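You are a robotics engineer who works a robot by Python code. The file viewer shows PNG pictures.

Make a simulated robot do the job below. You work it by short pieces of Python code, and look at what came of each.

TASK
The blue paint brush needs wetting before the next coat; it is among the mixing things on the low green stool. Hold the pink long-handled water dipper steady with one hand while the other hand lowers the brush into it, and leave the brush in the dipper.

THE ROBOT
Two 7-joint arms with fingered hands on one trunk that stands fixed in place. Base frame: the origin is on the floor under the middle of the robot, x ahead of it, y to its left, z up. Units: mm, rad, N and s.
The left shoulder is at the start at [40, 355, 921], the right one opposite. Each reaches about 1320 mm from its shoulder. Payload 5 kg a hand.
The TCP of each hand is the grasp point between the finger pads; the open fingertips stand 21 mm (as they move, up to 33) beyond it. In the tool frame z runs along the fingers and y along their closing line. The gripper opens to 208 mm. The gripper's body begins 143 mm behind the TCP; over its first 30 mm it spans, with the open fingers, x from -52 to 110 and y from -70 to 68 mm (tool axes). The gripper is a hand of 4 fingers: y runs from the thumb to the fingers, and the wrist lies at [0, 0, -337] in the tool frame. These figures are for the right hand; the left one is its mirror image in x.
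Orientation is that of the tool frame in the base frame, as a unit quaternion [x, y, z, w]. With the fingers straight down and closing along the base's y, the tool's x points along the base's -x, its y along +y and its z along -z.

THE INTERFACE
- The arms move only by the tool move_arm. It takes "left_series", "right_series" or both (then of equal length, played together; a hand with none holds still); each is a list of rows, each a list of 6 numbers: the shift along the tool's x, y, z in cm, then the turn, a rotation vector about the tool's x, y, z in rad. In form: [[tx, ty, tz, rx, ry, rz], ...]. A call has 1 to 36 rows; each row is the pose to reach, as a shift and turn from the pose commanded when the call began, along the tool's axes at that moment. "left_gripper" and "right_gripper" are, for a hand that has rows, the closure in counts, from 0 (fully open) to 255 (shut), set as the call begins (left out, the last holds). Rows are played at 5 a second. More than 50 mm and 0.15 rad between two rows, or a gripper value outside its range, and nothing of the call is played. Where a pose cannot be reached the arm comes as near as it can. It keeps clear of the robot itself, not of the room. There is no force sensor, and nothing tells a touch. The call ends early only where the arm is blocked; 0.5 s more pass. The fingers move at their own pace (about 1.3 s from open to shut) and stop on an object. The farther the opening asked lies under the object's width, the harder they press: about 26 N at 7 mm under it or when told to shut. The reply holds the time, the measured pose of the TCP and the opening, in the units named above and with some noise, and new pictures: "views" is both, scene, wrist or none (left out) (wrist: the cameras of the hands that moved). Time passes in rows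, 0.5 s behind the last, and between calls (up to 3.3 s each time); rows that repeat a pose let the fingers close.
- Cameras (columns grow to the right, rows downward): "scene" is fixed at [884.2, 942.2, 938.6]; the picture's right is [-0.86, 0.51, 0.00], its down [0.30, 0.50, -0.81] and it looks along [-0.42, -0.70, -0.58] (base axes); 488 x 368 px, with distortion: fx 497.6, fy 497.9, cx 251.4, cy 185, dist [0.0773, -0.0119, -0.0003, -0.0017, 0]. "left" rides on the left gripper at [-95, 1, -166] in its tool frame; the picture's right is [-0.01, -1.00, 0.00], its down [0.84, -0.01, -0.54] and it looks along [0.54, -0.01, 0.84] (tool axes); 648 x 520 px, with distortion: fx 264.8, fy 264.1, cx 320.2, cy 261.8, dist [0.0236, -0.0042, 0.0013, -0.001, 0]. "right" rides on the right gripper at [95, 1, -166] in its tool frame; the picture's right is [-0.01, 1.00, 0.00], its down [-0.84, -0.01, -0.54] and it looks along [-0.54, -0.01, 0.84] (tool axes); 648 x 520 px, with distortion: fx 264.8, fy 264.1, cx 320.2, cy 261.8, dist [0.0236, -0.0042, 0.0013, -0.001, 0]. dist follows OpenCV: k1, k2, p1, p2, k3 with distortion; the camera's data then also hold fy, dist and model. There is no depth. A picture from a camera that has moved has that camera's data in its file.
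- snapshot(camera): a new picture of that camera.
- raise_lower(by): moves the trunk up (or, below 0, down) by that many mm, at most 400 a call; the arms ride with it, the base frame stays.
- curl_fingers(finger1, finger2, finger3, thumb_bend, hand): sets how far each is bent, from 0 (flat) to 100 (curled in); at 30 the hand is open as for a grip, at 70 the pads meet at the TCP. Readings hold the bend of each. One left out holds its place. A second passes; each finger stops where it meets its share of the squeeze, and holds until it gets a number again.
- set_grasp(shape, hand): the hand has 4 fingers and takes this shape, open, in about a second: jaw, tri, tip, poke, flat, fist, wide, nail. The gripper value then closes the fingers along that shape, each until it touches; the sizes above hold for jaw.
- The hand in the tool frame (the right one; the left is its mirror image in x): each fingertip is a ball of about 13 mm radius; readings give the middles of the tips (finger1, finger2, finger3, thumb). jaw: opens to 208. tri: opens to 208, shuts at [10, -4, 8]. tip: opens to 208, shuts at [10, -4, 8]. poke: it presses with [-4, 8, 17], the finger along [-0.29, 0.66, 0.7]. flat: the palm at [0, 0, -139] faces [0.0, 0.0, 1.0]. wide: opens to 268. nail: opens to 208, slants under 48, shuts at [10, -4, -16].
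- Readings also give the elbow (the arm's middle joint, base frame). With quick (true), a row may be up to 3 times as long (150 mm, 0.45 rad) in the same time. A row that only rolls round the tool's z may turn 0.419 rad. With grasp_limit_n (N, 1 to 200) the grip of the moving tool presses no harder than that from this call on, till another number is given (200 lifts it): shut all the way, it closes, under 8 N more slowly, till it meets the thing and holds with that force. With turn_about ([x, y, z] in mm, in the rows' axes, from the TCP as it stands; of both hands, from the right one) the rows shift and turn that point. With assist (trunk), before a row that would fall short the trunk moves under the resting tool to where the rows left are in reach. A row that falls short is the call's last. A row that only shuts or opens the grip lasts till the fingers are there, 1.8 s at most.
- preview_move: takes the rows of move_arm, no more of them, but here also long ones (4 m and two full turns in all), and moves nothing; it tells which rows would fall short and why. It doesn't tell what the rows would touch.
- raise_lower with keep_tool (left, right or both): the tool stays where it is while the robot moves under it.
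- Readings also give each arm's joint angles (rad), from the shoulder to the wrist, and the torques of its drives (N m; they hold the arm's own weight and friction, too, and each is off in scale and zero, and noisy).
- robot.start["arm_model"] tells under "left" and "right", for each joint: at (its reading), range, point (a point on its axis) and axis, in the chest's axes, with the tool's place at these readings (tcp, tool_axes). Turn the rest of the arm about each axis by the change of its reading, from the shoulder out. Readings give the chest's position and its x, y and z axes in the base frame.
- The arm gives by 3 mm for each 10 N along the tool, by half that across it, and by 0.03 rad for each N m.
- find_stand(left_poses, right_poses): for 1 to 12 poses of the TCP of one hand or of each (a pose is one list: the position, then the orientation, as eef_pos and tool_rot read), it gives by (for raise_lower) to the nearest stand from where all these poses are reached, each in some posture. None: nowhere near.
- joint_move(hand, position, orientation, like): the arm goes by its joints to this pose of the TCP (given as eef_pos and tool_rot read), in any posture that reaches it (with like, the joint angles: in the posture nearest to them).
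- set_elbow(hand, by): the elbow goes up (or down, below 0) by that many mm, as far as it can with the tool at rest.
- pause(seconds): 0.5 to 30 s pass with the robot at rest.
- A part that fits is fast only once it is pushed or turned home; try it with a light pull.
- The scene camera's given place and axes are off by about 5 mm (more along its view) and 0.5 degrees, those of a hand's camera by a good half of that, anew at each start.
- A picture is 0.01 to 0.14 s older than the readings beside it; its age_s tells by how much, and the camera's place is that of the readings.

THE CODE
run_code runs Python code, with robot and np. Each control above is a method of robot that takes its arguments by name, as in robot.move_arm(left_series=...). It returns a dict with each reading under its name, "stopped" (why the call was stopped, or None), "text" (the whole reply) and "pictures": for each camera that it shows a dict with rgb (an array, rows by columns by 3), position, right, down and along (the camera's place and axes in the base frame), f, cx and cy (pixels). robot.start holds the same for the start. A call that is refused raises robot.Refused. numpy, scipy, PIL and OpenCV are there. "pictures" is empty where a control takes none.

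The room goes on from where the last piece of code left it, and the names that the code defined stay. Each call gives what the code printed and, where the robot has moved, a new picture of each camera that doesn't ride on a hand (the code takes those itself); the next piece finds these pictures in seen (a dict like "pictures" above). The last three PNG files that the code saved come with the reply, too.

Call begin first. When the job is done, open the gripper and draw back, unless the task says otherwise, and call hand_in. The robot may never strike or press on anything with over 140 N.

Request:
begin()

```text
The code runs in /workdir/runs/start0.
t: 0.0
left_eef_pos: [453.0, 654.4, 548.0]
left_tool_rot: [-0.231, 0.973, 0.001, 0.0]
left_grip_width: 207.9
left_shape: jaw
left_bend: [30.0, 30.0, 30.0, 30.0]
left_fingertips: [[-28.8, 116.3, 8.1], [28.9, 116.7, 8.4], [28.8, -117.0, 8.8], [-28.8, -118.0, 8.8]]
left_joint angles: [-0.251, 1.307, 0.41, 2.203, 1.407, -1.77, 2.555]
left_joint torques: [19.13, 42.42, 25.16, 5.32, 0.09, 0.79, -0.95]
left_elbow: [33.3, 851.5, 798.3]
right_eef_pos: [721.0, 0.2, 604.9]
right_tool_rot: [-0.231, 0.973, 0.0, 0.0]
right_grip_width: 207.7
right_shape: jaw
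right_bend: [30.0, 30.0, 30.0, 30.0]
right_fingertips: [[28.2, 115.8, 8.3], [-29.2, 115.9, 9.0], [-29.5, -115.7, 9.2], [29.8, -117.0, 8.4]]
right_joint angles: [1.372, 0.168, -1.145, 1.497, -1.89, 1.911, 2.32]
right_joint torques: [70.12, -3.75, 22.35, 8.67, 0.27, -0.19, -0.27]
right_elbow: [529.6, -407.7, 796.4]
trunk travel left (down, up): [-300.0, 321.0]
chest position: [20.3, -0.9, 922.0]
chest axes: [[0.9968, 0.0, -0.0797], [0.0, 1.0, 0.0], [0.0797, 0.0, 0.9968]]
at 0 s; pictures: scene
```

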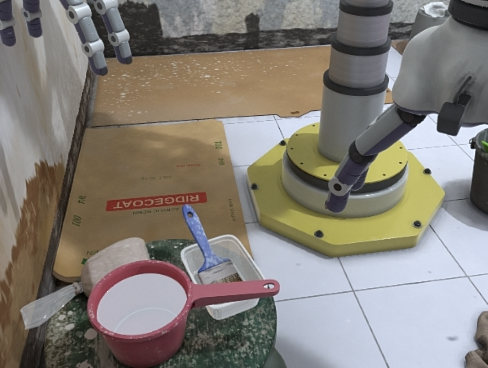

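```python
from PIL import Image
import json
print(robot.start.keys())
print(json.dumps(robot.start['arm_model']))
for k,v in robot.start['pictures'].items():
    print(k,{a:b for a,b in v.items() if a!='rgb'})
def save(p,name,s=1,box=None):
    im=Image.fromarray(np.asarray(p['rgb']).astype(np.uint8))
    if box: im=im.crop(box)
    if s!=1: im=im.resize((int(im.width*s),int(im.height*s)),Image.LANCZOS)
    im.save(name)
save(robot.start['pictures']['scene'],'s.png',3)
L=robot.snapshot(camera='left'); R=robot.snapshot(camera='right')
print(L['text'])
save(L['pictures']['left'],'l.png',2); save(R['pictures']['right'],'r.png',2)
print({a:b for a,b in L['pictures']['left'].items() if a!='rgb'})
print({a:b for a,b in R['pictures']['right'].items() if a!='rgb'})
```

```text
dict_keys(['stopped', 'text', 't', 'left_eef_pos', 'left_tool_rot', 'left_grip_width', 'left_shape', 'left_bend', 'left_fingertips', 'left_joint angles', 'left_joint torques', 'left_elbow', 'right_eef_pos', 'right_tool_rot', 'right_grip_width', 'right_shape', 'right_bend', 'right_fingertips', 'right_joint angles', 'right_joint torques', 'right_elbow', 'trunk travel left (down, up)', 'chest position', 'chest axes', 'pictures', 'arm_model'])
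{"left": {"at": [-0.25098, 1.30725, 0.40963, 2.20191, 1.40674, -1.77064, 2.55534], "range": [[-1.15192, 2.96706], [-0.40143, 2.56563], [-2.56563, 2.56563], [0.03491, 2.51327], [-2.86234, 2.86234], [-2.00713, 2.00713], [-3.00197, 3.00197]], "point": [[20.0, 268.6, 0.0], [20.0, 355.3, 0.0], [10.1, 502.9, -38.6], [23.6, 851.2, -123.2], [168.6, 809.3, -87.6], [434.9, 653.9, -2.7], [439.3, 653.9, -57.5]], "axis": [[0.0, -1.0, 0.0], [0.9687, 0.0, -0.2483], [0.0647, -0.9655, 0.2524], [0.1659, -0.239, -0.9567], [-0.8327, 0.4858, -0.2657], [-0.4941, -0.8685, -0.0395], [-0.0798, 0.0001, 0.9968]], "slides": [false, false, false, false, false, false, false], "tcp": [461.8, 653.9, -338.7], "tool_axes": [[-0.8906, -0.4492, -0.0712], [-0.4478, 0.8934, -0.0359], [0.0798, -0.0001, -0.9968]]}, "right": {"at": [1.37183, 0.16808, -1.14546, 1.49819, -1.89054, 1.91131, 2.32024], "range": [[-1.15192, 2.96706], [-0.40143, 2.56563], [-2.56563, 2.56563], [0.03491, 2.51327], [-2.86234, 2.86234], [-2.00713, 2.00713], [-3.00197, 3.00197]], "point": [[20.0, -268.6, 0.0], [20.0, -355.3, 0.0], [167.8, -380.9, -29.8], [521.1, -407.2, -85.4], [601.5, -282.8, -39.6], [697.6, -0.2, 75.3], [702.0, -0.2, 20.5]], "axis": [[0.0, -1.0, 0.0], [-0.1976, 0.0, -0.9803], [0.9665, -0.1673, -0.1949], [0.1124, -0.4067, 0.9066], [0.3004, 0.8836, 0.3592], [-0.9345, 0.3481, -0.0747], [0.0797, 0.0, -0.9968]], "slides": [false, false, false, false, false, false, false], "tcp": [724.5, -0.2, -260.7], "tool_axes": [[-0.8906, -0.4492, -0.0712], [-0.4477, 0.8934, -0.0357], [0.0797, 0.0, -0.9968]]}}
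scene {'position': array([884.2, 942.2, 938.6]), 'right': array([-0.8598,  0.5106,  0.    ]), 'down': array([ 0.2961,  0.4987, -0.8146]), 'along': array([-0.4159, -0.7005, -0.58  ]), 'f': 497.6, 'cx': 251.4, 'cy': 185.0, 'fy': 497.9, 'dist': array([ 0.0773, -0.0119, -0.0003, -0.0017,  0.    ]), 'model': 'radial', 'age_s': 0.094}
right {'position': array([637.2, -41.9, 769.6]), 'right': array([-0.4372,  0.8994,  0.0018]), 'down': array([0.7583, 0.3675, 0.5386]), 'along': array([ 0.4836,  0.2367, -0.8426]), 'f': 264.8, 'cx': 320.2, 'cy': 261.8, 'fy': 264.1, 'dist': array([ 0.0236, -0.0042,  0.0013, -0.001 ,  0.    ]), 'model': 'radial', 'age_s': 0.078}
left {'position': array([536.8, 698.2, 713. ]), 'right': array([ 0.4631, -0.8863, -0.0013]), 'down': array([-0.7455, -0.3904,  0.5403]), 'along': array([-0.4793, -0.2492, -0.8415]), 'f': 264.8, 'cx': 320.2, 'cy': 261.8, 'fy': 264.1, 'dist': array([ 0.0236, -0.0042,  0.0013, -0.001 ,  0.    ]), 'model': 'radial', 'age_s': 0.104}
taken
{'position': array([536.8, 698.2, 713. ]), 'right': array([ 0.4631, -0.8863, -0.0013]), 'down': array([-0.7455, -0.3904,  0.5403]), 'along': array([-0.4793, -0.2492, -0.8415]), 'f': 264.8, 'cx': 320.2, 'cy': 261.8, 'fy': 264.1, 'dist': array([ 0.0236, -0.0042,  0.0013, -0.001 ,  0.    ]), 'model': 'radial', 'age_s': 0.104}
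{'position': array([637.2, -41.9, 769.6]), 'right': array([-0.4372,  0.8994,  0.0018]), 'down': array([0.7583, 0.3675, 0.5386]), 'along': array([ 0.4836,  0.2367, -0.8426]), 'f': 264.8, 'cx': 320.2, 'cy': 261.8, 'fy': 264.1, 'dist': array([ 0.0236, -0.0042,  0.0013, -0.001 ,  0.    ]), 'model': 'radial', 'age_s': 0.078}
at 0 s; pictures: s.png, l.png, r.png
```

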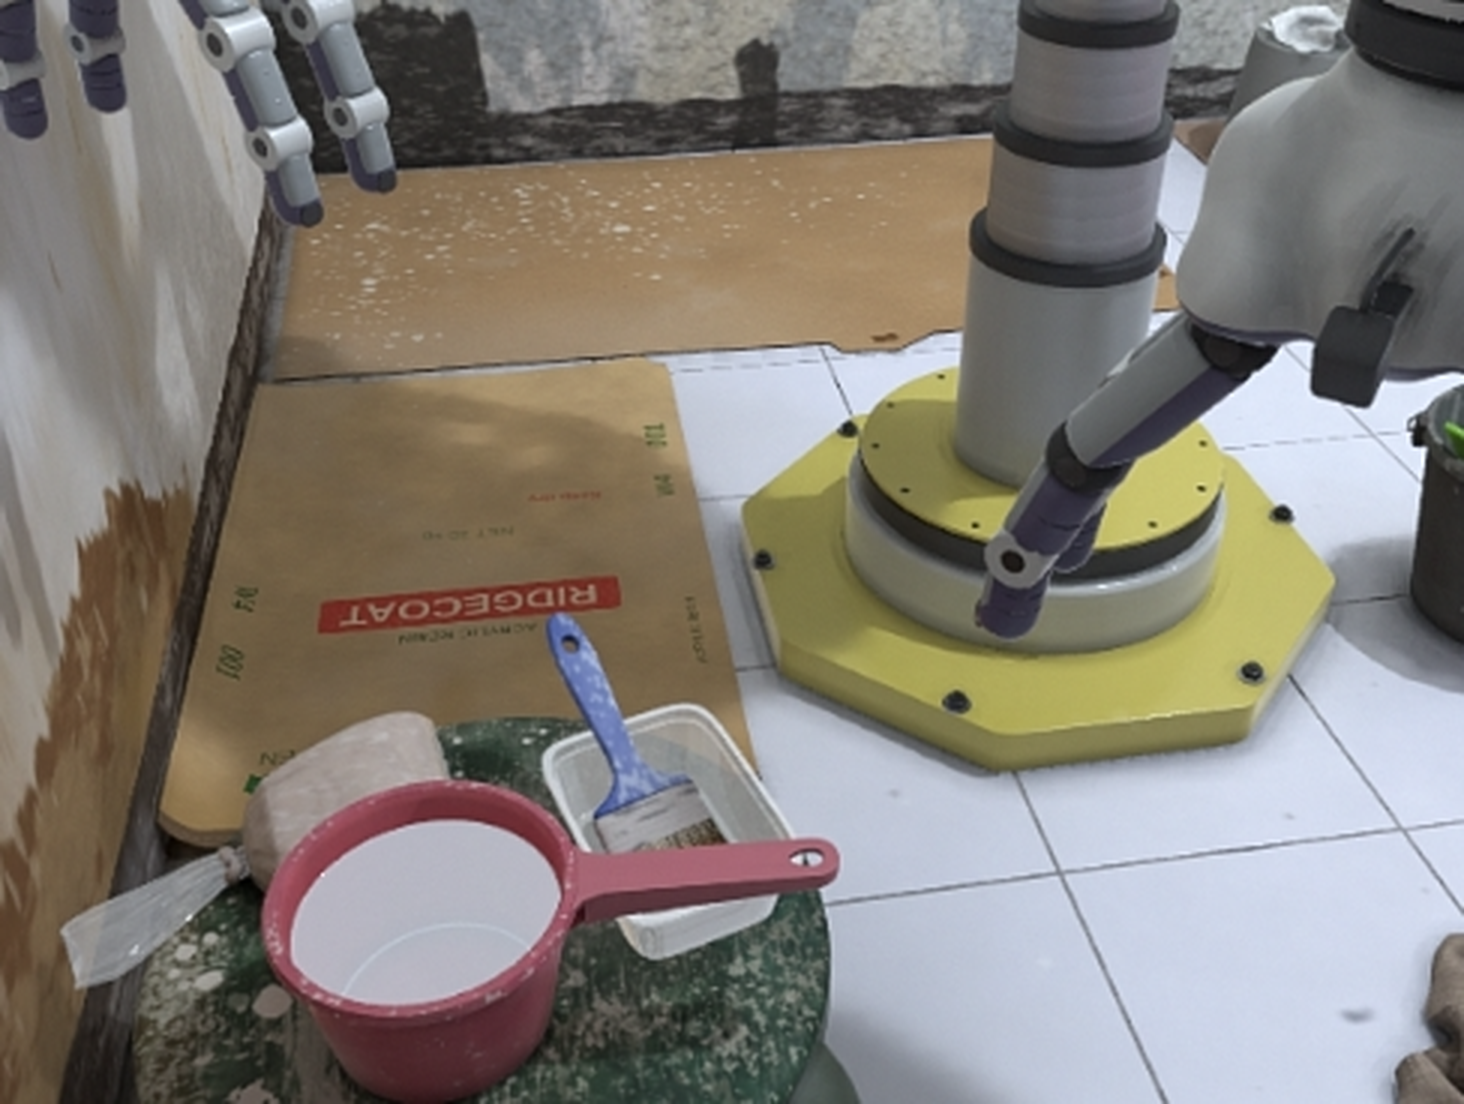

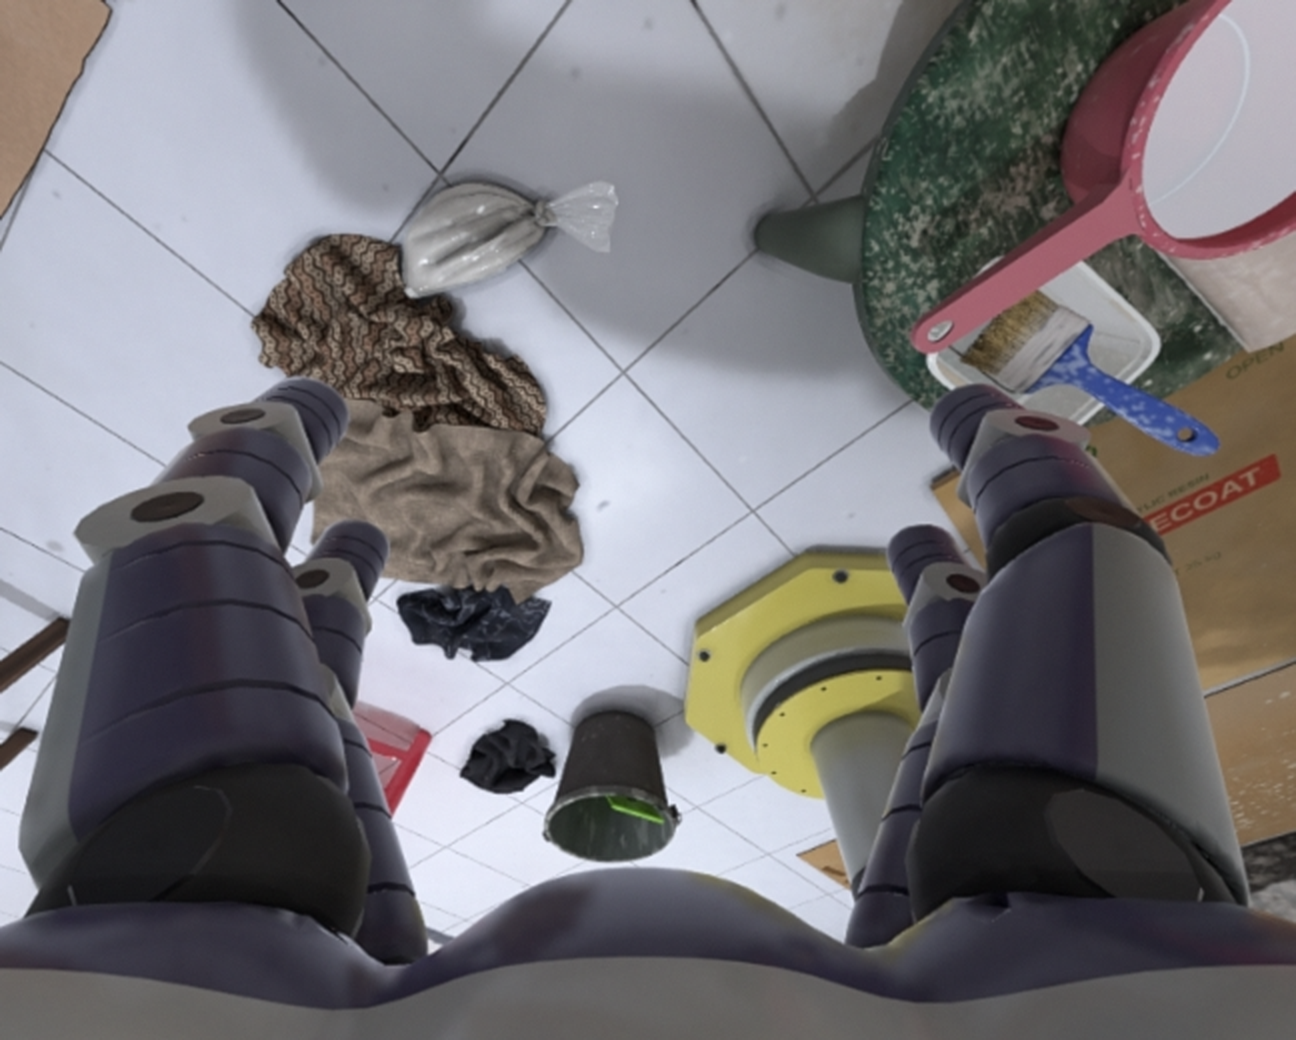

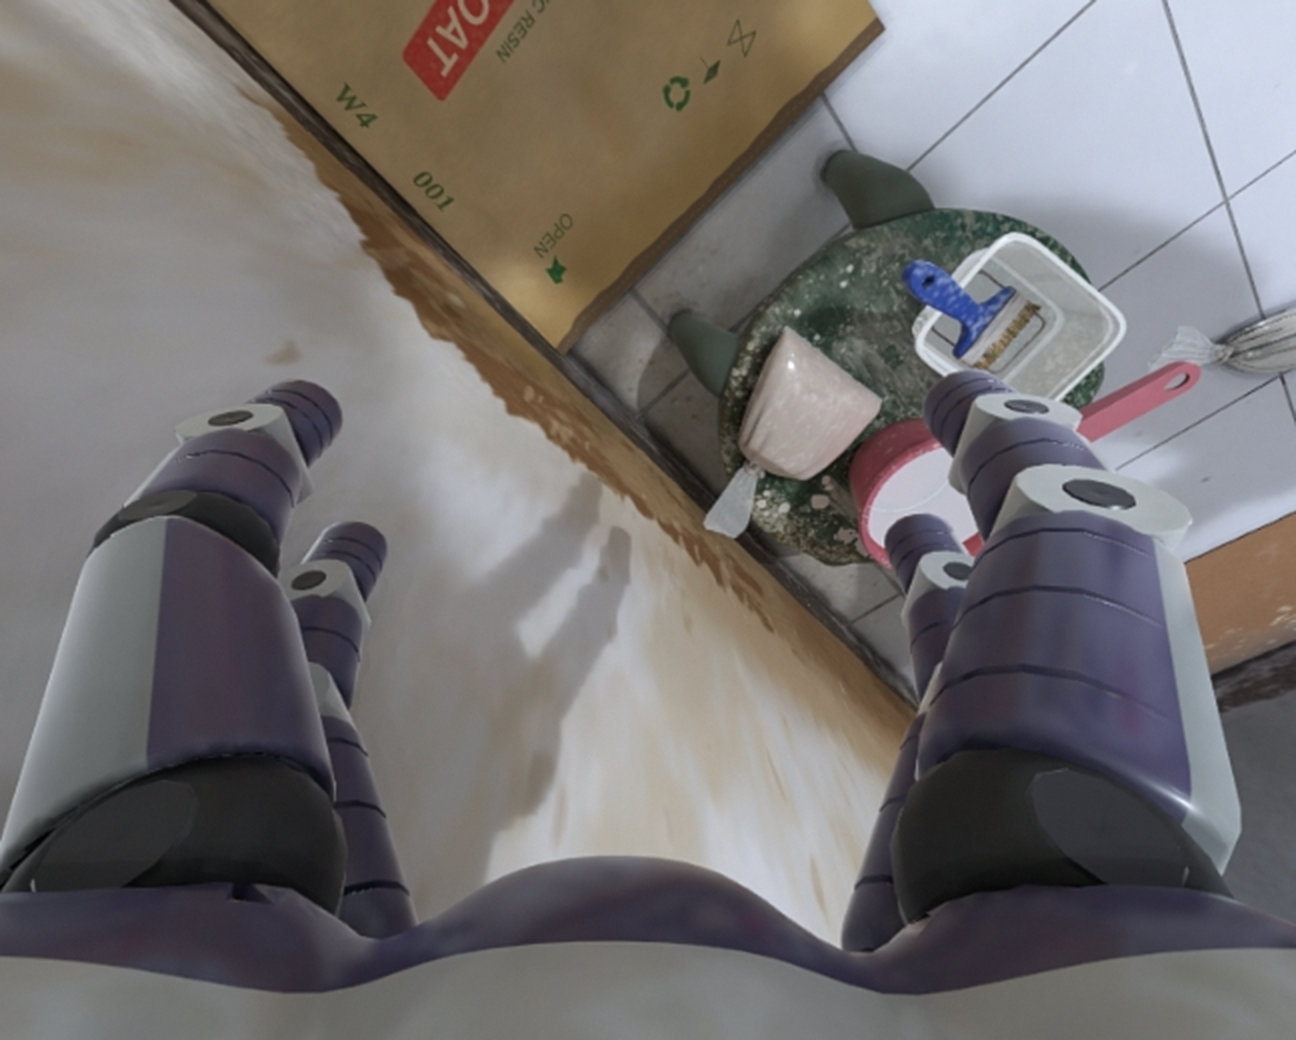

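```python
import cv2
from scipy.spatial.transform import Rotation as Rot
S0=robot.start['pictures']['scene']; L0=L['pictures']['left']; R0=R['pictures']['right']
def K(p): return np.array([[p['f'],0,p['cx']],[0,p.get('fy',p['f']),p['cy']],[0,0,1.]])
def ray(p,uv):
    n=cv2.undistortPoints(np.array([[uv]],float),K(p),np.array(p['dist'],float))[0,0]
    d=n[0]*np.array(p['right'])+n[1]*np.array(p['down'])+np.array(p['along'])
    return np.array(p['position'],float),d/np.linalg.norm(d)
def proj(p,X):
    X=np.atleast_2d(np.array(X,float))-p['position']
    c=np.stack([X@p['right'],X@p['down'],X@p['along']],1)
    uv,_=cv2.projectPoints(c,np.zeros(3),np.zeros(3),K(p),np.array(p['dist'],float))
    return uv[:,0]
def tri(*obs):
    A=np.zeros((3,3));b=np.zeros(3)
    for p,uv in obs:
        o,d=ray(p,uv);M=np.eye(3)-np.outer(d,d);A+=M;b+=M@o
    X=np.linalg.solve(A,b)
    res=[float(np.linalg.norm(proj(p,X)[0]-uv)) for p,uv in obs]
    return X.round(1),np.round(res,1)
def atz(p,uv,z):
    o,d=ray(p,uv);return (o+d*(z-o[2])/d[2]).round(1)
from PIL import ImageDraw
def crop(p,name,box,s=5,pts=None,grid=20):
    im=Image.fromarray(np.asarray(p['rgb']).astype(np.uint8)).crop(box)
    im=im.resize((int(im.width*s),int(im.height*s)),Image.BICUBIC)
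    d=ImageDraw.Draw(im)
    if grid:
        for x in range((box[0]//grid+1)*grid,box[2],grid):
            X=(x-box[0]+.5)*s; d.line([(X,0),(X,8)],fill=(255,255,0)); d.text((X+2,8),str(x),fill=(255,255,0))
        for y in range((box[1]//grid+1)*grid,box[3],grid):
            Y=(y-box[1]+.5)*s; d.line([(0,Y),(8,Y)],fill=(255,255,0)); d.text((10,Y-5),str(y),fill=(255,255,0))
    if pts is not None:
        for u,v in proj(p,pts):
            X=(u-box[0]+.5)*s;Y=(v-box[1]+.5)*s
            d.ellipse([X-2,Y-2,X+2,Y+2],fill=(0,255,0))
    im.save(name)
crop(S0,'s.png',(70,190,300,368),6)
crop(L0,'l.png',(420,0,648,250),5)
crop(R0,'r.png',(340,90,620,300),5)
print(tri((S0,(189.5,214)),(L0,(592.5,217)),(R0,(463,140))))
print(tri((S0,(268.2,286)),(L0,(469,165)),(R0,(588,189.5))))
```

```text
(array([590.2, 199.6, 293.3]), array([4.5, 6.6, 3.3]))
(array([558.8, 451.6, 300.2]), array([4.3, 4.9, 3.5]))
at 0 s; pictures: s.png, l.png, r.png
```

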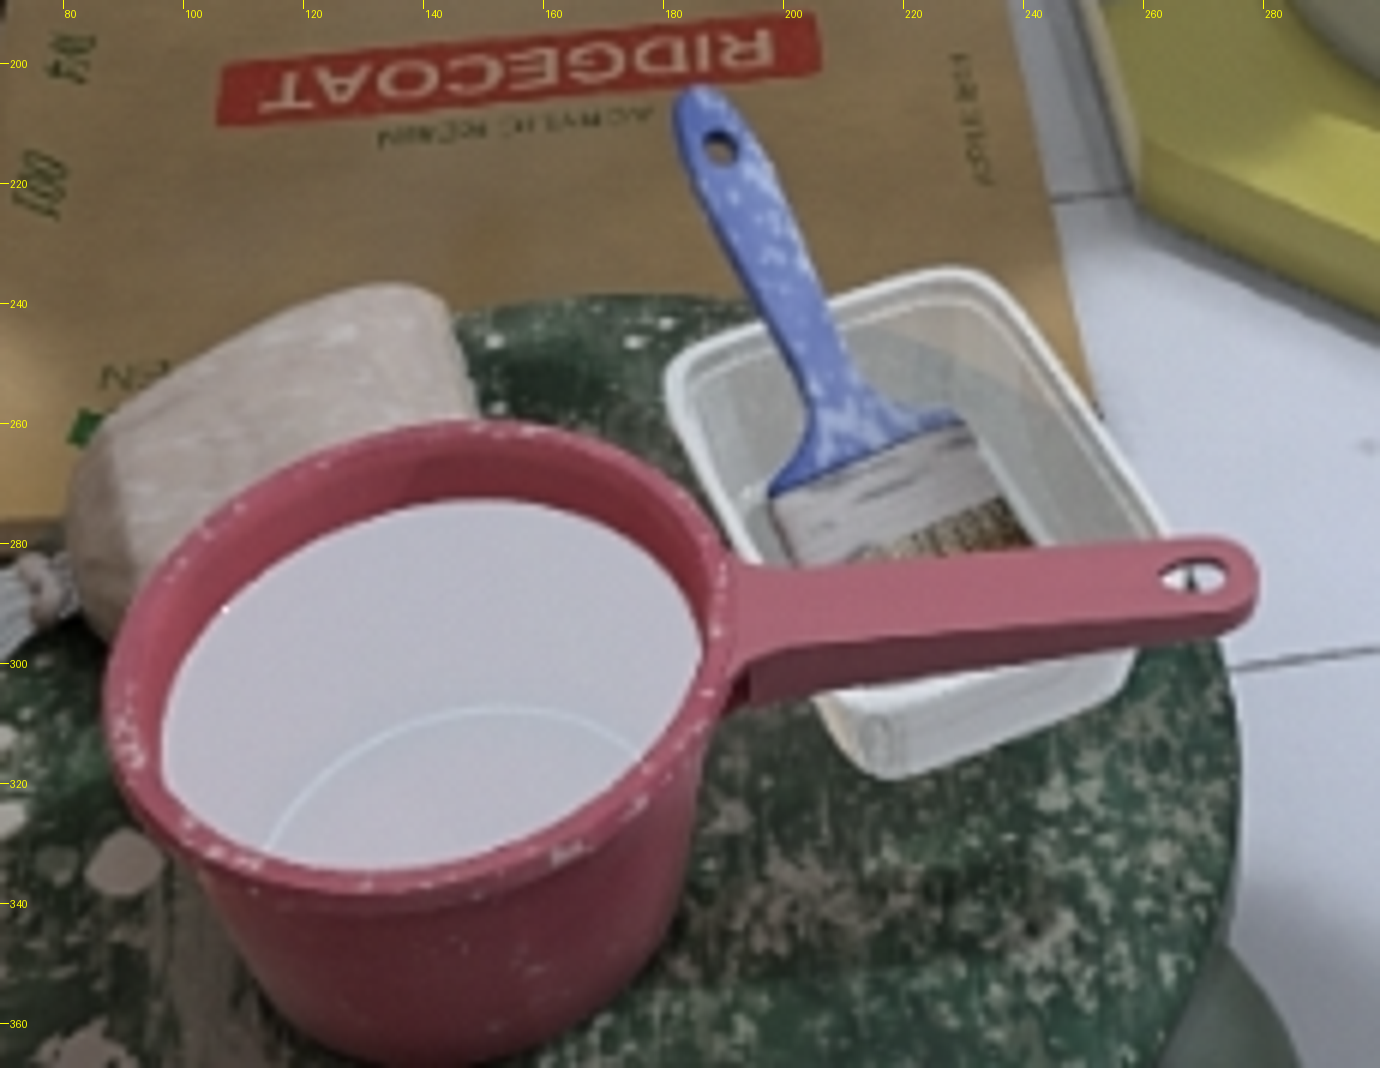

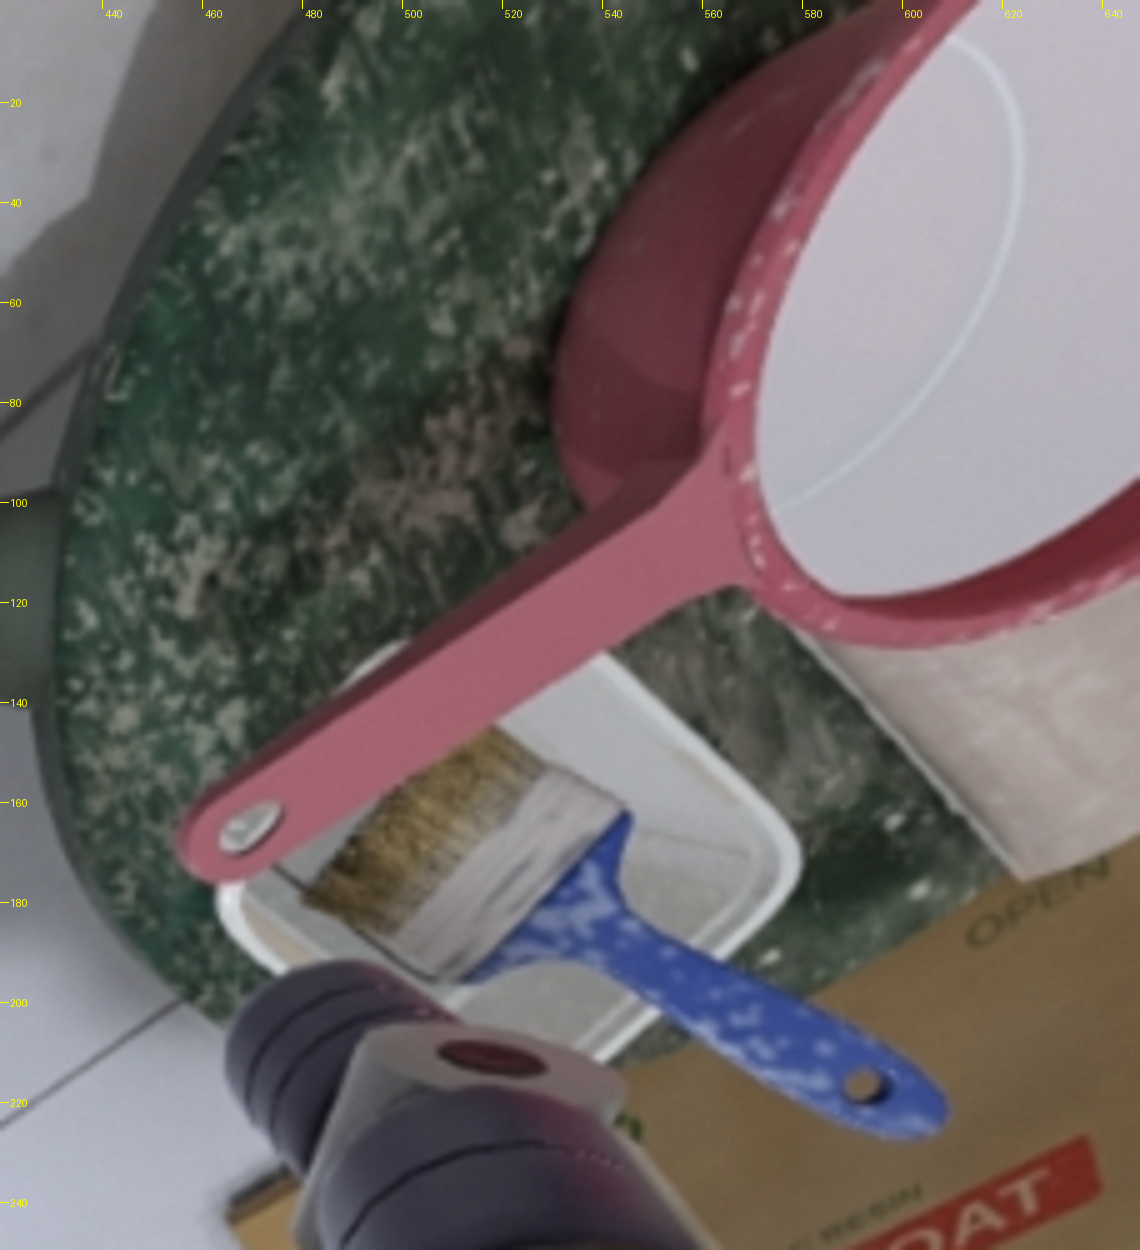

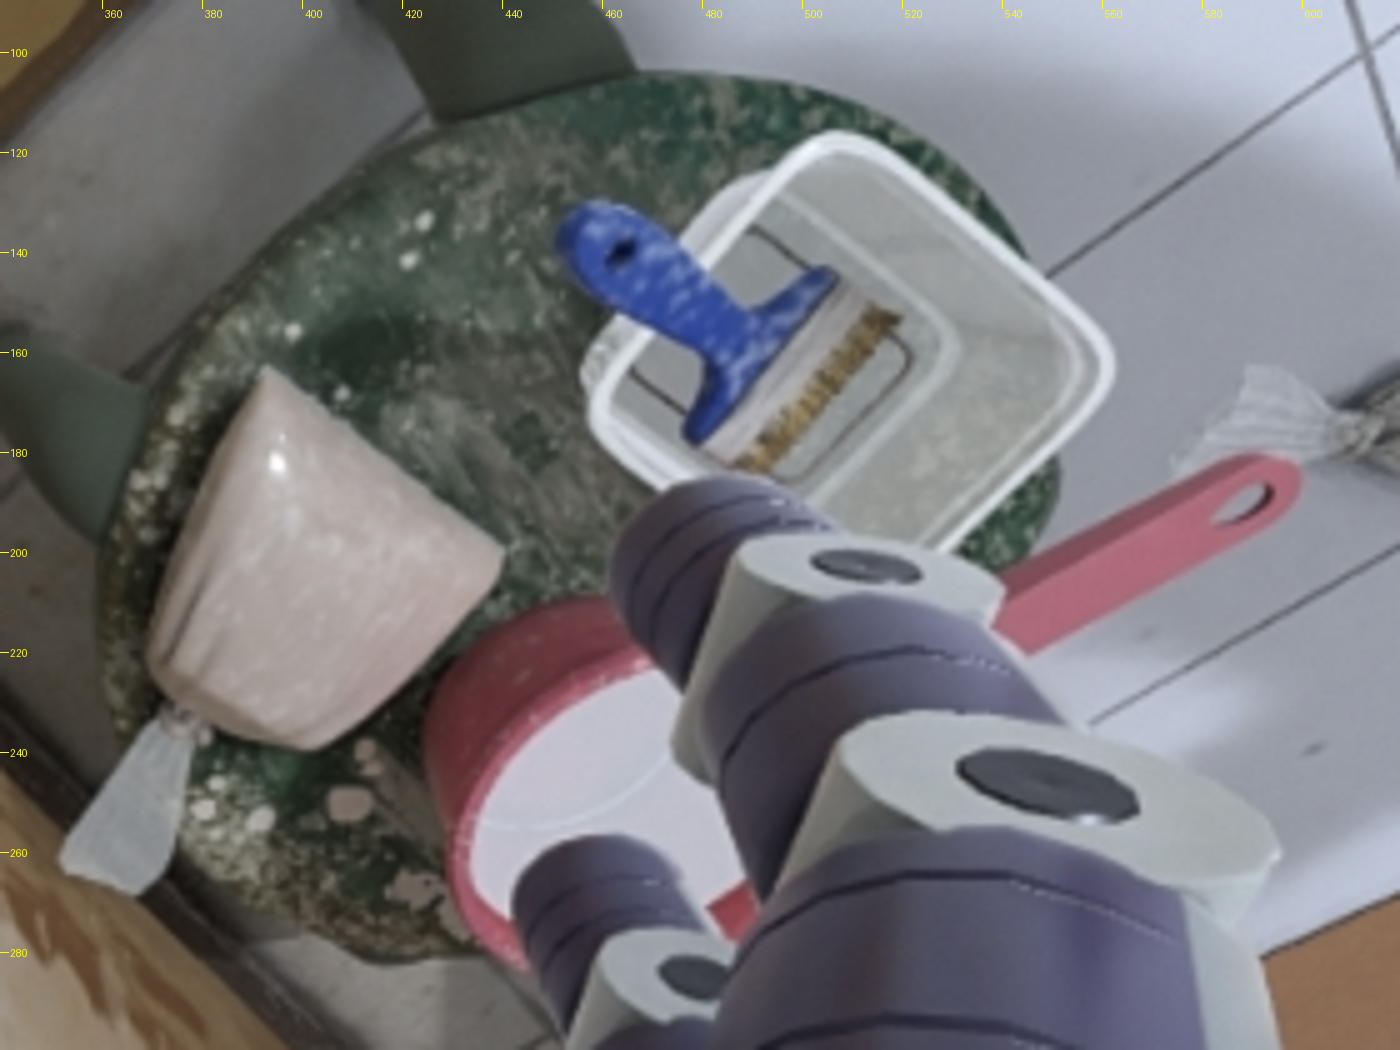

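```python
def t3(name,s=None,l=None,r=None):
    obs=[(p,uv) for p,uv in ((S0,s),(L0,l),(R0,r)) if uv is not None]
    print(name,*tri(*obs))
    if len(obs)==3:
        for i,j in ((0,1),(0,2),(1,2)): print('    ',i,j,*tri(obs[i],obs[j]))
t3('bhole',(189.2,213.5),(592,216.5),(463.7,139.7))
t3('dhole',(268.2,285.5),(469.5,165),(588,190))
t3('ferA',(197.7,271.5),(545.5,162),(477,177.5))
t3('ferB',(230,259.5),(513,196),(506.5,145))
t3('brisB',None,(480,179),(520,153))
t3('bagcorner',None,(624,175),(392.5,163))
t3('spot1',(151.7,246),None,(398,155.5))
t3('spot2',(175,246),None,(421,141.5))
t3('spot3',(180,243),None,(424.3,133.5))
t3('spot4',(90,333),None,(409.5,250))
# floor marks
print(atz(S0,(353.3,291),0),atz(L0,(377,255.5),0),atz(L0,(312,186),0),atz(R0,(613,101),0))
print(atz(S0,(468,276),0),atz(L0,(310,303),0))
# wall base
for uv in [(33,320),(60,230),(88,100)]: print(atz(S0,uv,0))
for uv in [(200,100),(320,210),(430,330)]: print(atz(R0,uv,0))
```

```text
bhole [590.2 200.  293.7] [4.9 7.4 2.7]
     0 1 [589.  204.6 297.7] [4.7 7.2]
     0 2 [591.4 195.6 302.7] [1.6 2.5]
     1 2 [591.1 203.9 284.1] [1.2 1.2]
dhole [559.1 451.5 301.3] [4.4 5.  3.8]
     0 1 [558.8 457.8 310.7] [3.7 4.7]
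     0 2 [560.5 446.5 305.5] [2.3 3.2]
     1 2 [560.  455.6 294.6] [1.9 1.9]
ferA [624.9 301.3 236.6] [4.5 5.6 3.1]
     0 1 [623.1 309.1 245.3] [3.9 5.3]
     0 2 [625.9 296.8 243.3] [2.2 2.6]
     1 2 [626.9 304.8 227.9] [2.1 1.6]
ferB [556.9 305.5 239.3] [4.  4.1 3.7]
     0 1 [556.5 314.8 250.2] [3.2 4. ]
     0 2 [558.1 301.7 244.8] [2.4 3.4]
     1 2 [558.5 308.2 231.9] [1.5 1.7]
brisB [554.  364.5 200.5] [1.1 1.2]
bagcorner [679.1 143.1 208.4] [1.6 1.2]
spot1 [662.4 145.5 209. ] [1.  1.2]
spot2 [620.8 171.1 208.9] [1.5 2. ]
spot3 [607.2 167.9 208.8] [1.3 1.7]
spot4 [834.8 299.2 204.7] [0.2 0.1]
[225.1 329.9   0. ] [234.7 339.6   0. ] [336.6 619.6   0. ] [344.  614.3   0. ]
[-60.8 436.7   0. ] [-40.6 438.4   0. ]
[922.3  14.4   0. ]
[ 793.4 -279.7    0. ]
[  487.8 -1073.5     0. ]
[ 781.7 -298.     0. ]
[909.3  91.2   0. ]
[1181.6  726.1    0. ]
at 0 s; pictures: none, as the robot has not moved
```

```python
from scipy.spatial.transform import Slerp
last=robot.start
def pose(h,r=None):
    r=r or last
    return np.array(r[h+'_eef_pos'],float),Rot.from_quat(r[h+'_tool_rot'])
cmd={h:pose(h) for h in ('left','right')}
def ori(head_deg,tilt_deg=0):
    # tool x heads along head_deg; z down; tilt>0 raises tool x above the horizontal (z swings toward +x heading)
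    a=np.radians(head_deg);t=np.radians(tilt_deg)
    h=np.array([np.cos(a),np.sin(a),0]);up=np.array([0,0,1.])
    x=h*np.cos(t)+up*np.sin(t); z=-up*np.cos(t)+h*np.sin(t)
    return Rot.from_matrix(np.stack([x,np.cross(z,x),z],1))
def path(p0,R0_,p1,R1,step=30,rstep=0.1,n=None):
    rv=(R0_.inv()*R1).as_rotvec()
    if n is None: n=int(max(1,np.ceil(np.linalg.norm(p1-p0)/step),np.ceil(np.linalg.norm(rv)/rstep)))
    return [(p0+(p1-p0)*k/n,R0_*Rot.from_rotvec(rv*k/n)) for k in range(1,n+1)]
def rows_of(h,poses):
    p0,R0_=cmd[h]
    return [list(map(float,np.r_[R0_.inv().apply(p-p0)/10,(R0_.inv()*R_).as_rotvec()])) for p,R_ in poses]
def show(h,r=None):
    r=r or last
    p,R_=pose(h,r)
    print(h,'t',r['t'],'pos',p,'err',(p-cmd[h][0]).round(1),'rerr',(R_*cmd[h][1].inv()).as_rotvec().round(3),'w',r[h+'_grip_width'],'stopped',r['stopped'])
    print('   q',r[h+'_joint angles'],'elbow',r[h+'_elbow'])
def play(h,poses,grip=None,**kw):
    global last
    for i in range(0,len(poses),36):
        ch=poses[i:i+36]
        a={h+'_series':rows_of(h,ch)}
        if grip is not None: a[h+'_gripper']=int(grip)
        last=robot.move_arm(**a,**kw)
        cmd[h]=ch[-1]
        if last['stopped']:
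            print('STOPPED',last['text']); cmd[h]=pose(h); return False
    show(h); return True
def go(h,p=None,R_=None,step=30,rstep=0.1,grip=None,**kw):
    p0,R0_=cmd[h]
    p=p0 if p is None else np.array(p,float); R_=R0_ if R_ is None else R_
    return play(h,path(p0,R0_,p,R_,step,rstep),grip,**kw)
def prev(h,poses):
    r=robot.preview_move(**{h+'_series':rows_of(h,[(np.array(p,float),R_) for p,R_ in poses])}); print(r['text'])
def snap(c):
    return robot.snapshot(camera=c)['pictures'][c]
prev('right',[((620,170,540),ori(270))])
go('right',(620,170,540),ori(270))
R1=snap('right'); save(R1,'r.png',2)
print(last['text'])
```

```text
every row is in reach
right fingertips at the last pose, as now bent (base frame): [[505.0, 141.0, 531.0], [505.0, 199.0, 531.0], [737.0, 199.0, 531.0], [738.0, 141.0, 532.0]]
right t 2.9 pos [620.2 167.9 540.3] err [ 0.2 -2.1  0.3] rerr [-0.006 -0.006 -0.003] w 207.7 stopped None
   q [1.478, -0.049, -1.459, 1.452, -1.763, 1.674, 1.482] elbow [540.4, -293.7, 838.8]
t: 2.9
left_eef_pos: [453.0, 654.3, 548.2]
left_tool_rot: [-0.231, 0.973, 0.001, 0.0]
left_grip_width: 207.9
left_shape: jaw
left_bend: [30.0, 30.0, 30.0, 30.0]
left_fingertips: [[-28.8, 116.3, 8.1], [28.9, 116.7, 8.4], [28.8, -117.0, 8.8], [-28.8, -118.0, 8.8]]
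left_joint angles: [-0.251, 1.307, 0.408, 2.201, 1.407, -1.77, 2.555]
left_joint torques: [17.18, 41.03, 24.9, 5.75, -0.32, 0.57, -0.83]
left_elbow: [32.7, 848.4, 799.1]
right_eef_pos: [620.2, 167.9, 540.3]
right_tool_rot: [-0.706, 0.708, -0.004, 0.0]
right_grip_width: 207.7
right_shape: jaw
right_bend: [30.0, 30.0, 30.0, 30.0]
right_fingertips: [[28.2, 115.8, 8.3], [-29.2, 115.9, 9.0], [-29.5, -115.7, 9.2], [29.8, -117.0, 8.4]]
right_joint angles: [1.478, -0.049, -1.459, 1.452, -1.763, 1.674, 1.482]
right_joint torques: [64.45, -5.18, 24.62, 5.29, 0.06, -0.27, -0.28]
right_elbow: [540.4, -293.7, 838.8]
right joints allow a turn about the tool's z of: [1.571, -4.363]
trunk travel left (down, up): [-300.0, 321.0]
chest position: [20.1, -1.0, 922.5]
chest axes: [[0.9969, -0.0001, -0.0792], [0.0001, 1.0, 0.0002], [0.0792, -0.0002, 0.9969]]
at 3 s; pictures: scene, r.png
```

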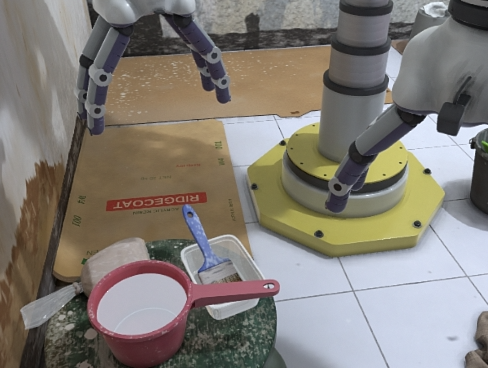

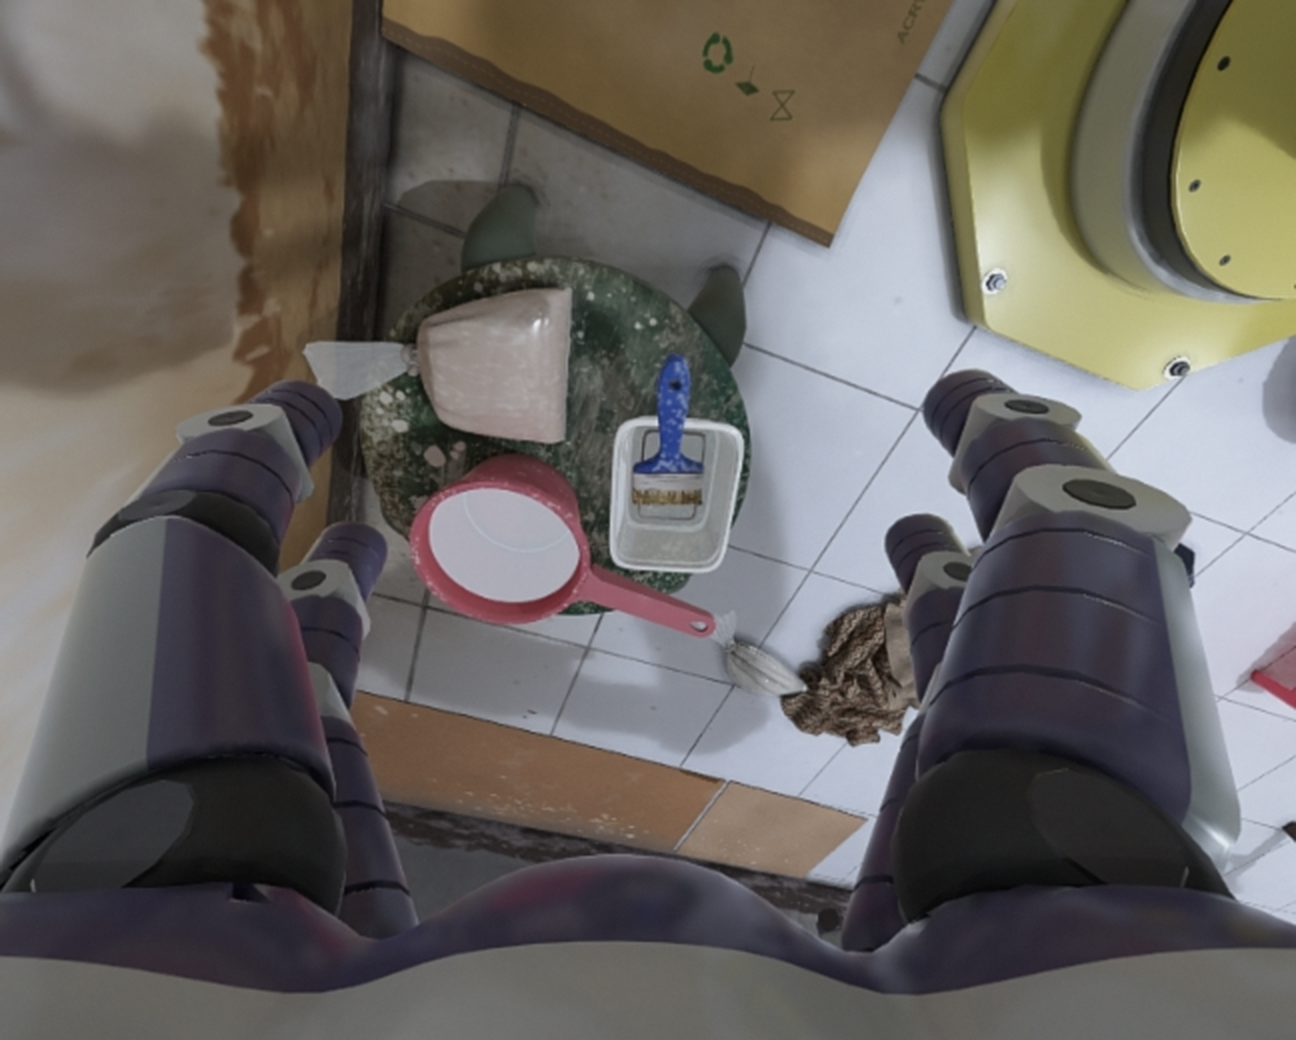

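```python
ims=[];ims2=[]
def hold(h,grip,n=3,**kw):
    return play(h,[cmd[h]]*n,grip,**kw)
for sh in ('jaw','tri','tip'):
    if sh!='jaw': last=robot.set_grasp(shape=sh,hand='right')
    hold('right',220,4)
    print(sh,last['right_fingertips'],last['right_bend'])
    s=snap('scene'); r=snap('right')
    ims.append(Image.fromarray(s['rgb']).crop((80,0,240,150)).resize((560,525),Image.BICUBIC))
    ims2.append(Image.fromarray(r['rgb']).resize((648,520)))
def row(ims,name):
    W=sum(i.width for i in ims);H=max(i.height for i in ims);o=Image.new('RGB',(W,H));x=0
    for i in ims:o.paste(i,(x,0));x+=i.width
    o.save(name)
row(ims,'s.png');row(ims2,'r.png')
```

```text
right t 6.8 pos [620.1 168.  540.4] err [ 0.1 -2.   0.4] rerr [ 0.001  0.001 -0.001] w 28.5 stopped None
   q [1.477, -0.047, -1.454, 1.45, -1.758, 1.672, 1.478] elbow [539.4, -298.1, 837.3]
jaw [[28.8, 27.1, 8.5], [-29.1, 27.0, 8.0], [-28.5, -27.3, 9.2], [28.3, -26.6, 8.1]] [65.0, 65.0, 64.0, 65.0]
right t 11.9 pos [620.1 168.1 540.4] err [ 0.1 -1.9  0.4] rerr [ 0.001  0.001 -0.001] w 29.1 stopped None
   q [1.477, -0.047, -1.454, 1.45, -1.758, 1.672, 1.478] elbow [539.4, -298.1, 837.3]
tri [[28.8, 27.3, 8.8], [-29.6, 26.5, 8.5], [-28.7, -27.2, 8.1], [28.9, -26.4, 8.0]] [64.0, 64.0, 65.0, 64.0]
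right t 16.9 pos [620.1 168.  540.4] err [ 0.1 -2.   0.4] rerr [ 0.001  0.001 -0.001] w 27.2 stopped None
   q [1.477, -0.047, -1.454, 1.45, -1.758, 1.672, 1.478] elbow [539.4, -298.1, 837.3]
tip [[29.2, 27.1, 8.9], [-28.5, 26.6, 9.0], [-29.2, -26.7, 8.9], [28.7, -26.5, 9.5]] [65.0, 65.0, 65.0, 65.0]
at 17 s; pictures: scene, s.png, r.png
```

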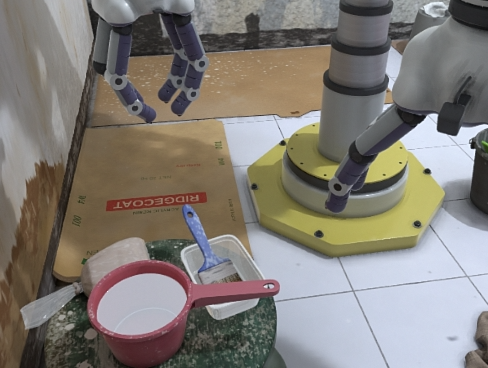

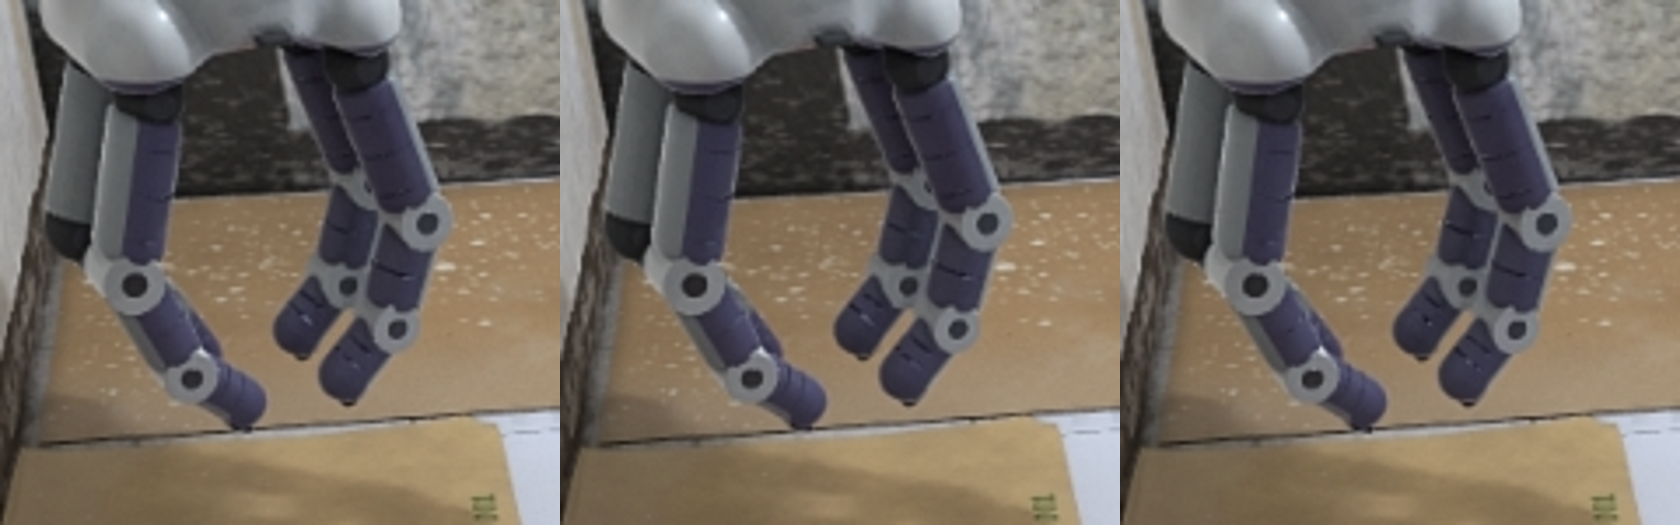

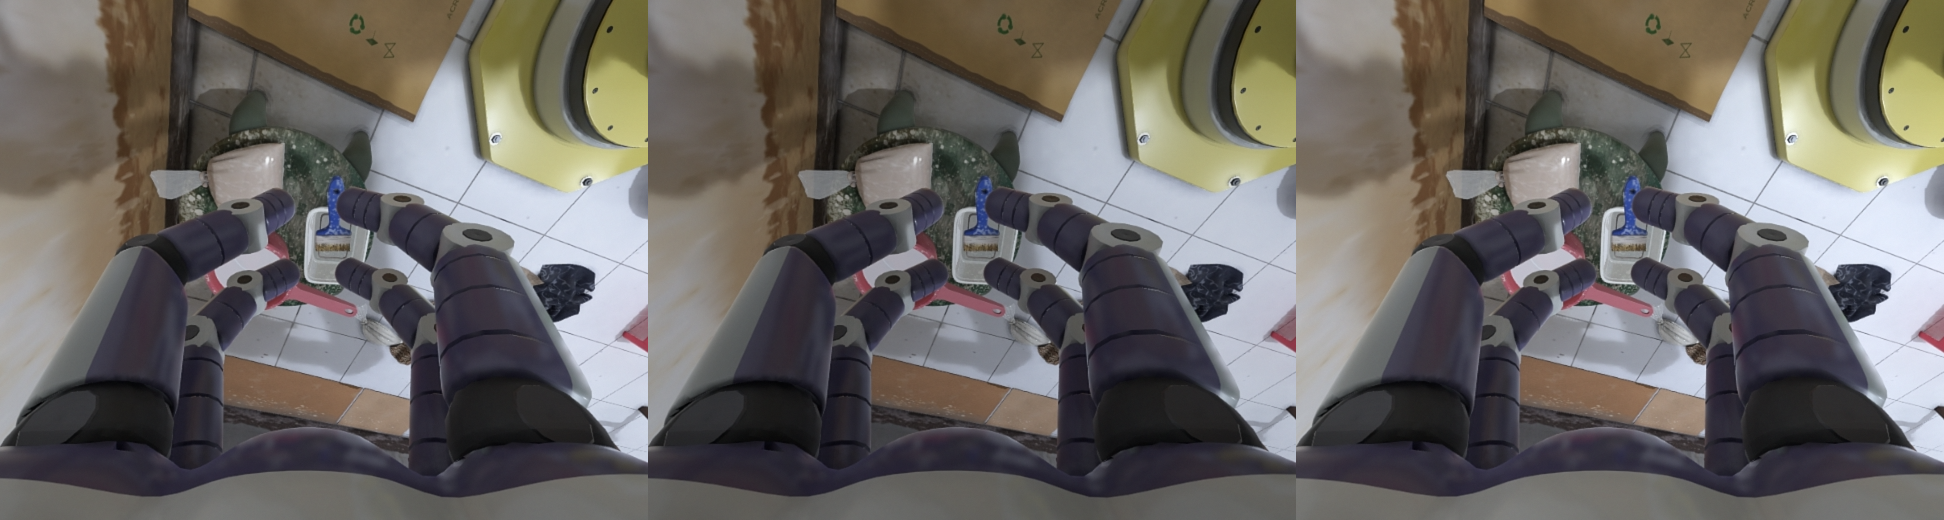

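```python
last=robot.set_grasp(shape='jaw',hand='right')
def P(p,R_): return list(map(float,p))+list(map(float,R_.as_quat()))
rp=[P((590,225,280),ori(270,29)),P((590,260,350),ori(270,29)),P((600,260,450),ori(270,20)),P((790,450,470),ori(65,55)),P((800,465,340),ori(65,45))]
lp=[P((590,443,295),ori(343,0)),P((590,443,420),ori(343,0))]
print(robot.find_stand(left_poses=lp,right_poses=rp)['text'])
prev('right',[((590,270,370),ori(270,29)),((590,225,280),ori(270,29)),((600,260,450),ori(270,29)),((650,260,470),ori(345,40)),((790,450,470),ori(65,55)),((800,465,340),ori(65,45))])
prev('left',[((453,654,548),ori(130)),((453,654,548),ori(50)),((453,654,548),ori(343)),((590,443,420),ori(343)),((590,443,295),ori(343))])
```

```text
by: None
right hand would fall short: row 1, 2, 3, 4, 5, 6 (row 1: the arm would meet the robot's body; short by 119.0 mm and 0.297 rad; the last pose is in reach with the trunk moved by -100.0 mm; with assist the robot looks for a place from which the rows are in reach)
right fingertips at the last pose, as now bent (base frame): [[917.0, 439.0, 355.0], [900.0, 402.0, 314.0], [689.0, 501.0, 313.0], [705.0, 538.0, 355.0]]
left hand would fall short: row 3, 4, 5 (row 3: joint 6, 7 at its end (1 is at the shoulder); short by 1.0 mm and 1.85 rad; another posture of the arm reaches the last pose; with assist the robot looks for a place from which the rows are in reach)
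left fingertips at the last pose, as now bent (base frame): [[529.0, 339.0, 287.0], [584.0, 322.0, 288.0], [653.0, 545.0, 287.0], [597.0, 562.0, 287.0]]
at 18 s; pictures: scene
```

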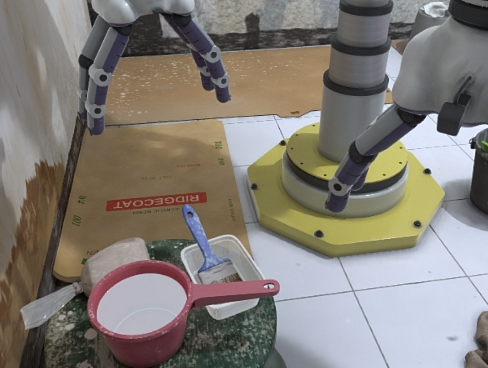

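```python
def fs(name,l=None,r=None):
    a={}
    if l: a['left_poses']=l
    if r: a['right_poses']=r
    try: print(name,robot.find_stand(**a)['text'])
    except Exception as e: print(name,'ERR',e)
def rx(deg): return Rot.from_euler('x',deg,degrees=True)
for t in (29,24,20,10):
    fs(f'R brush tilt{t}',r=[P((590,225,280),ori(270,t))])
    fs(f'R brush flipped tilt{t}',r=[P((590,225,280),ori(90,-t))])
for ph in (10,-10,20,-20):
    Rr=ori(270,27)*rx(ph); print(Rr.as_matrix()[:,2].round(2)); fs(f'R brush phi{ph}',r=[P((590,225,280),Rr)])
fs('R place',r=[P((800,465,340),ori(65,45))])
fs('R place up',r=[P((790,450,470),ori(65,55))])
fs('L dipper',l=[P((590,443,295),ori(343,0))])
fs('L dipper flipped',l=[P((590,443,295),ori(163,0))])
fs('R dipper',r=[P((590,443,295),ori(163,0))])
fs('R dipper flipped',r=[P((590,443,295),ori(343,0))])
fs('L brush',l=[P((590,225,280),ori(270,29))])
fs('L brush f',l=[P((590,225,280),ori(90,-29))])
```

```text
R brush tilt29 by: None
R brush flipped tilt29 by: None
R brush tilt24 by: None
R brush flipped tilt24 by: None
R brush tilt20 by: None
R brush flipped tilt20 by: None
R brush tilt10 by: -200.0
R brush flipped tilt10 by: -200.0
[ 0.17 -0.45 -0.88]
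R brush phi10 by: None
[-0.17 -0.45 -0.88]
R brush phi-10 by: None
[ 0.34 -0.43 -0.84]
R brush phi20 by: None
[-0.34 -0.43 -0.84]
R brush phi-20 by: None
R place by: -300.0
R place up by: -300.0
L dipper by: 0.0
L dipper flipped by: 0.0
R dipper by: None
R dipper flipped by: None
L brush by: 0.0
L brush f by: 0.0
at 18 s; pictures: scene
```

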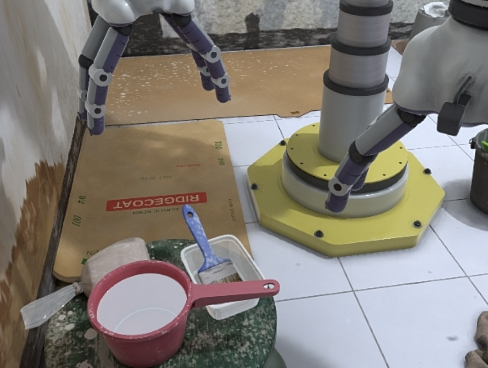

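```python
go('left',None,ori(100),rstep=0.14)
go('left',None,ori(343),rstep=0.14)
L1=snap('left')
go('left',(520,500,500),ori(343))
L2=snap('left')
save(L1,'l1.png',2); save(L2,'l2.png',2)
```

```text
left t 21.2 pos [453.2 653.6 546.8] err [ 0.2 -0.8 -1.2] rerr [-0.003  0.003 -0.006] w 207.9 stopped None
   q [-0.321, 1.342, 0.449, 2.197, 1.428, -1.724, 0.689] elbow [34.5, 854.8, 819.8]
left t 24.6 pos [453.5 652.4 548.3] err [ 0.5 -2.   0.3] rerr [-0.008  0.001 -0.006] w 207.9 stopped None
   q [-0.389, 1.372, 0.508, 2.199, 1.449, -1.695, -1.346] elbow [30.0, 856.6, 830.2]
left t 26.2 pos [520.4 501.4 500.2] err [0.4 1.4 0.2] rerr [ 0.005  0.005 -0.   ] w 207.9 stopped None
   q [-0.745, 2.042, 0.464, 2.203, 1.597, -1.065, -0.953] elbow [239.8, 801.4, 1066.5]
at 26 s; pictures: scene, l1.png, l2.png
```

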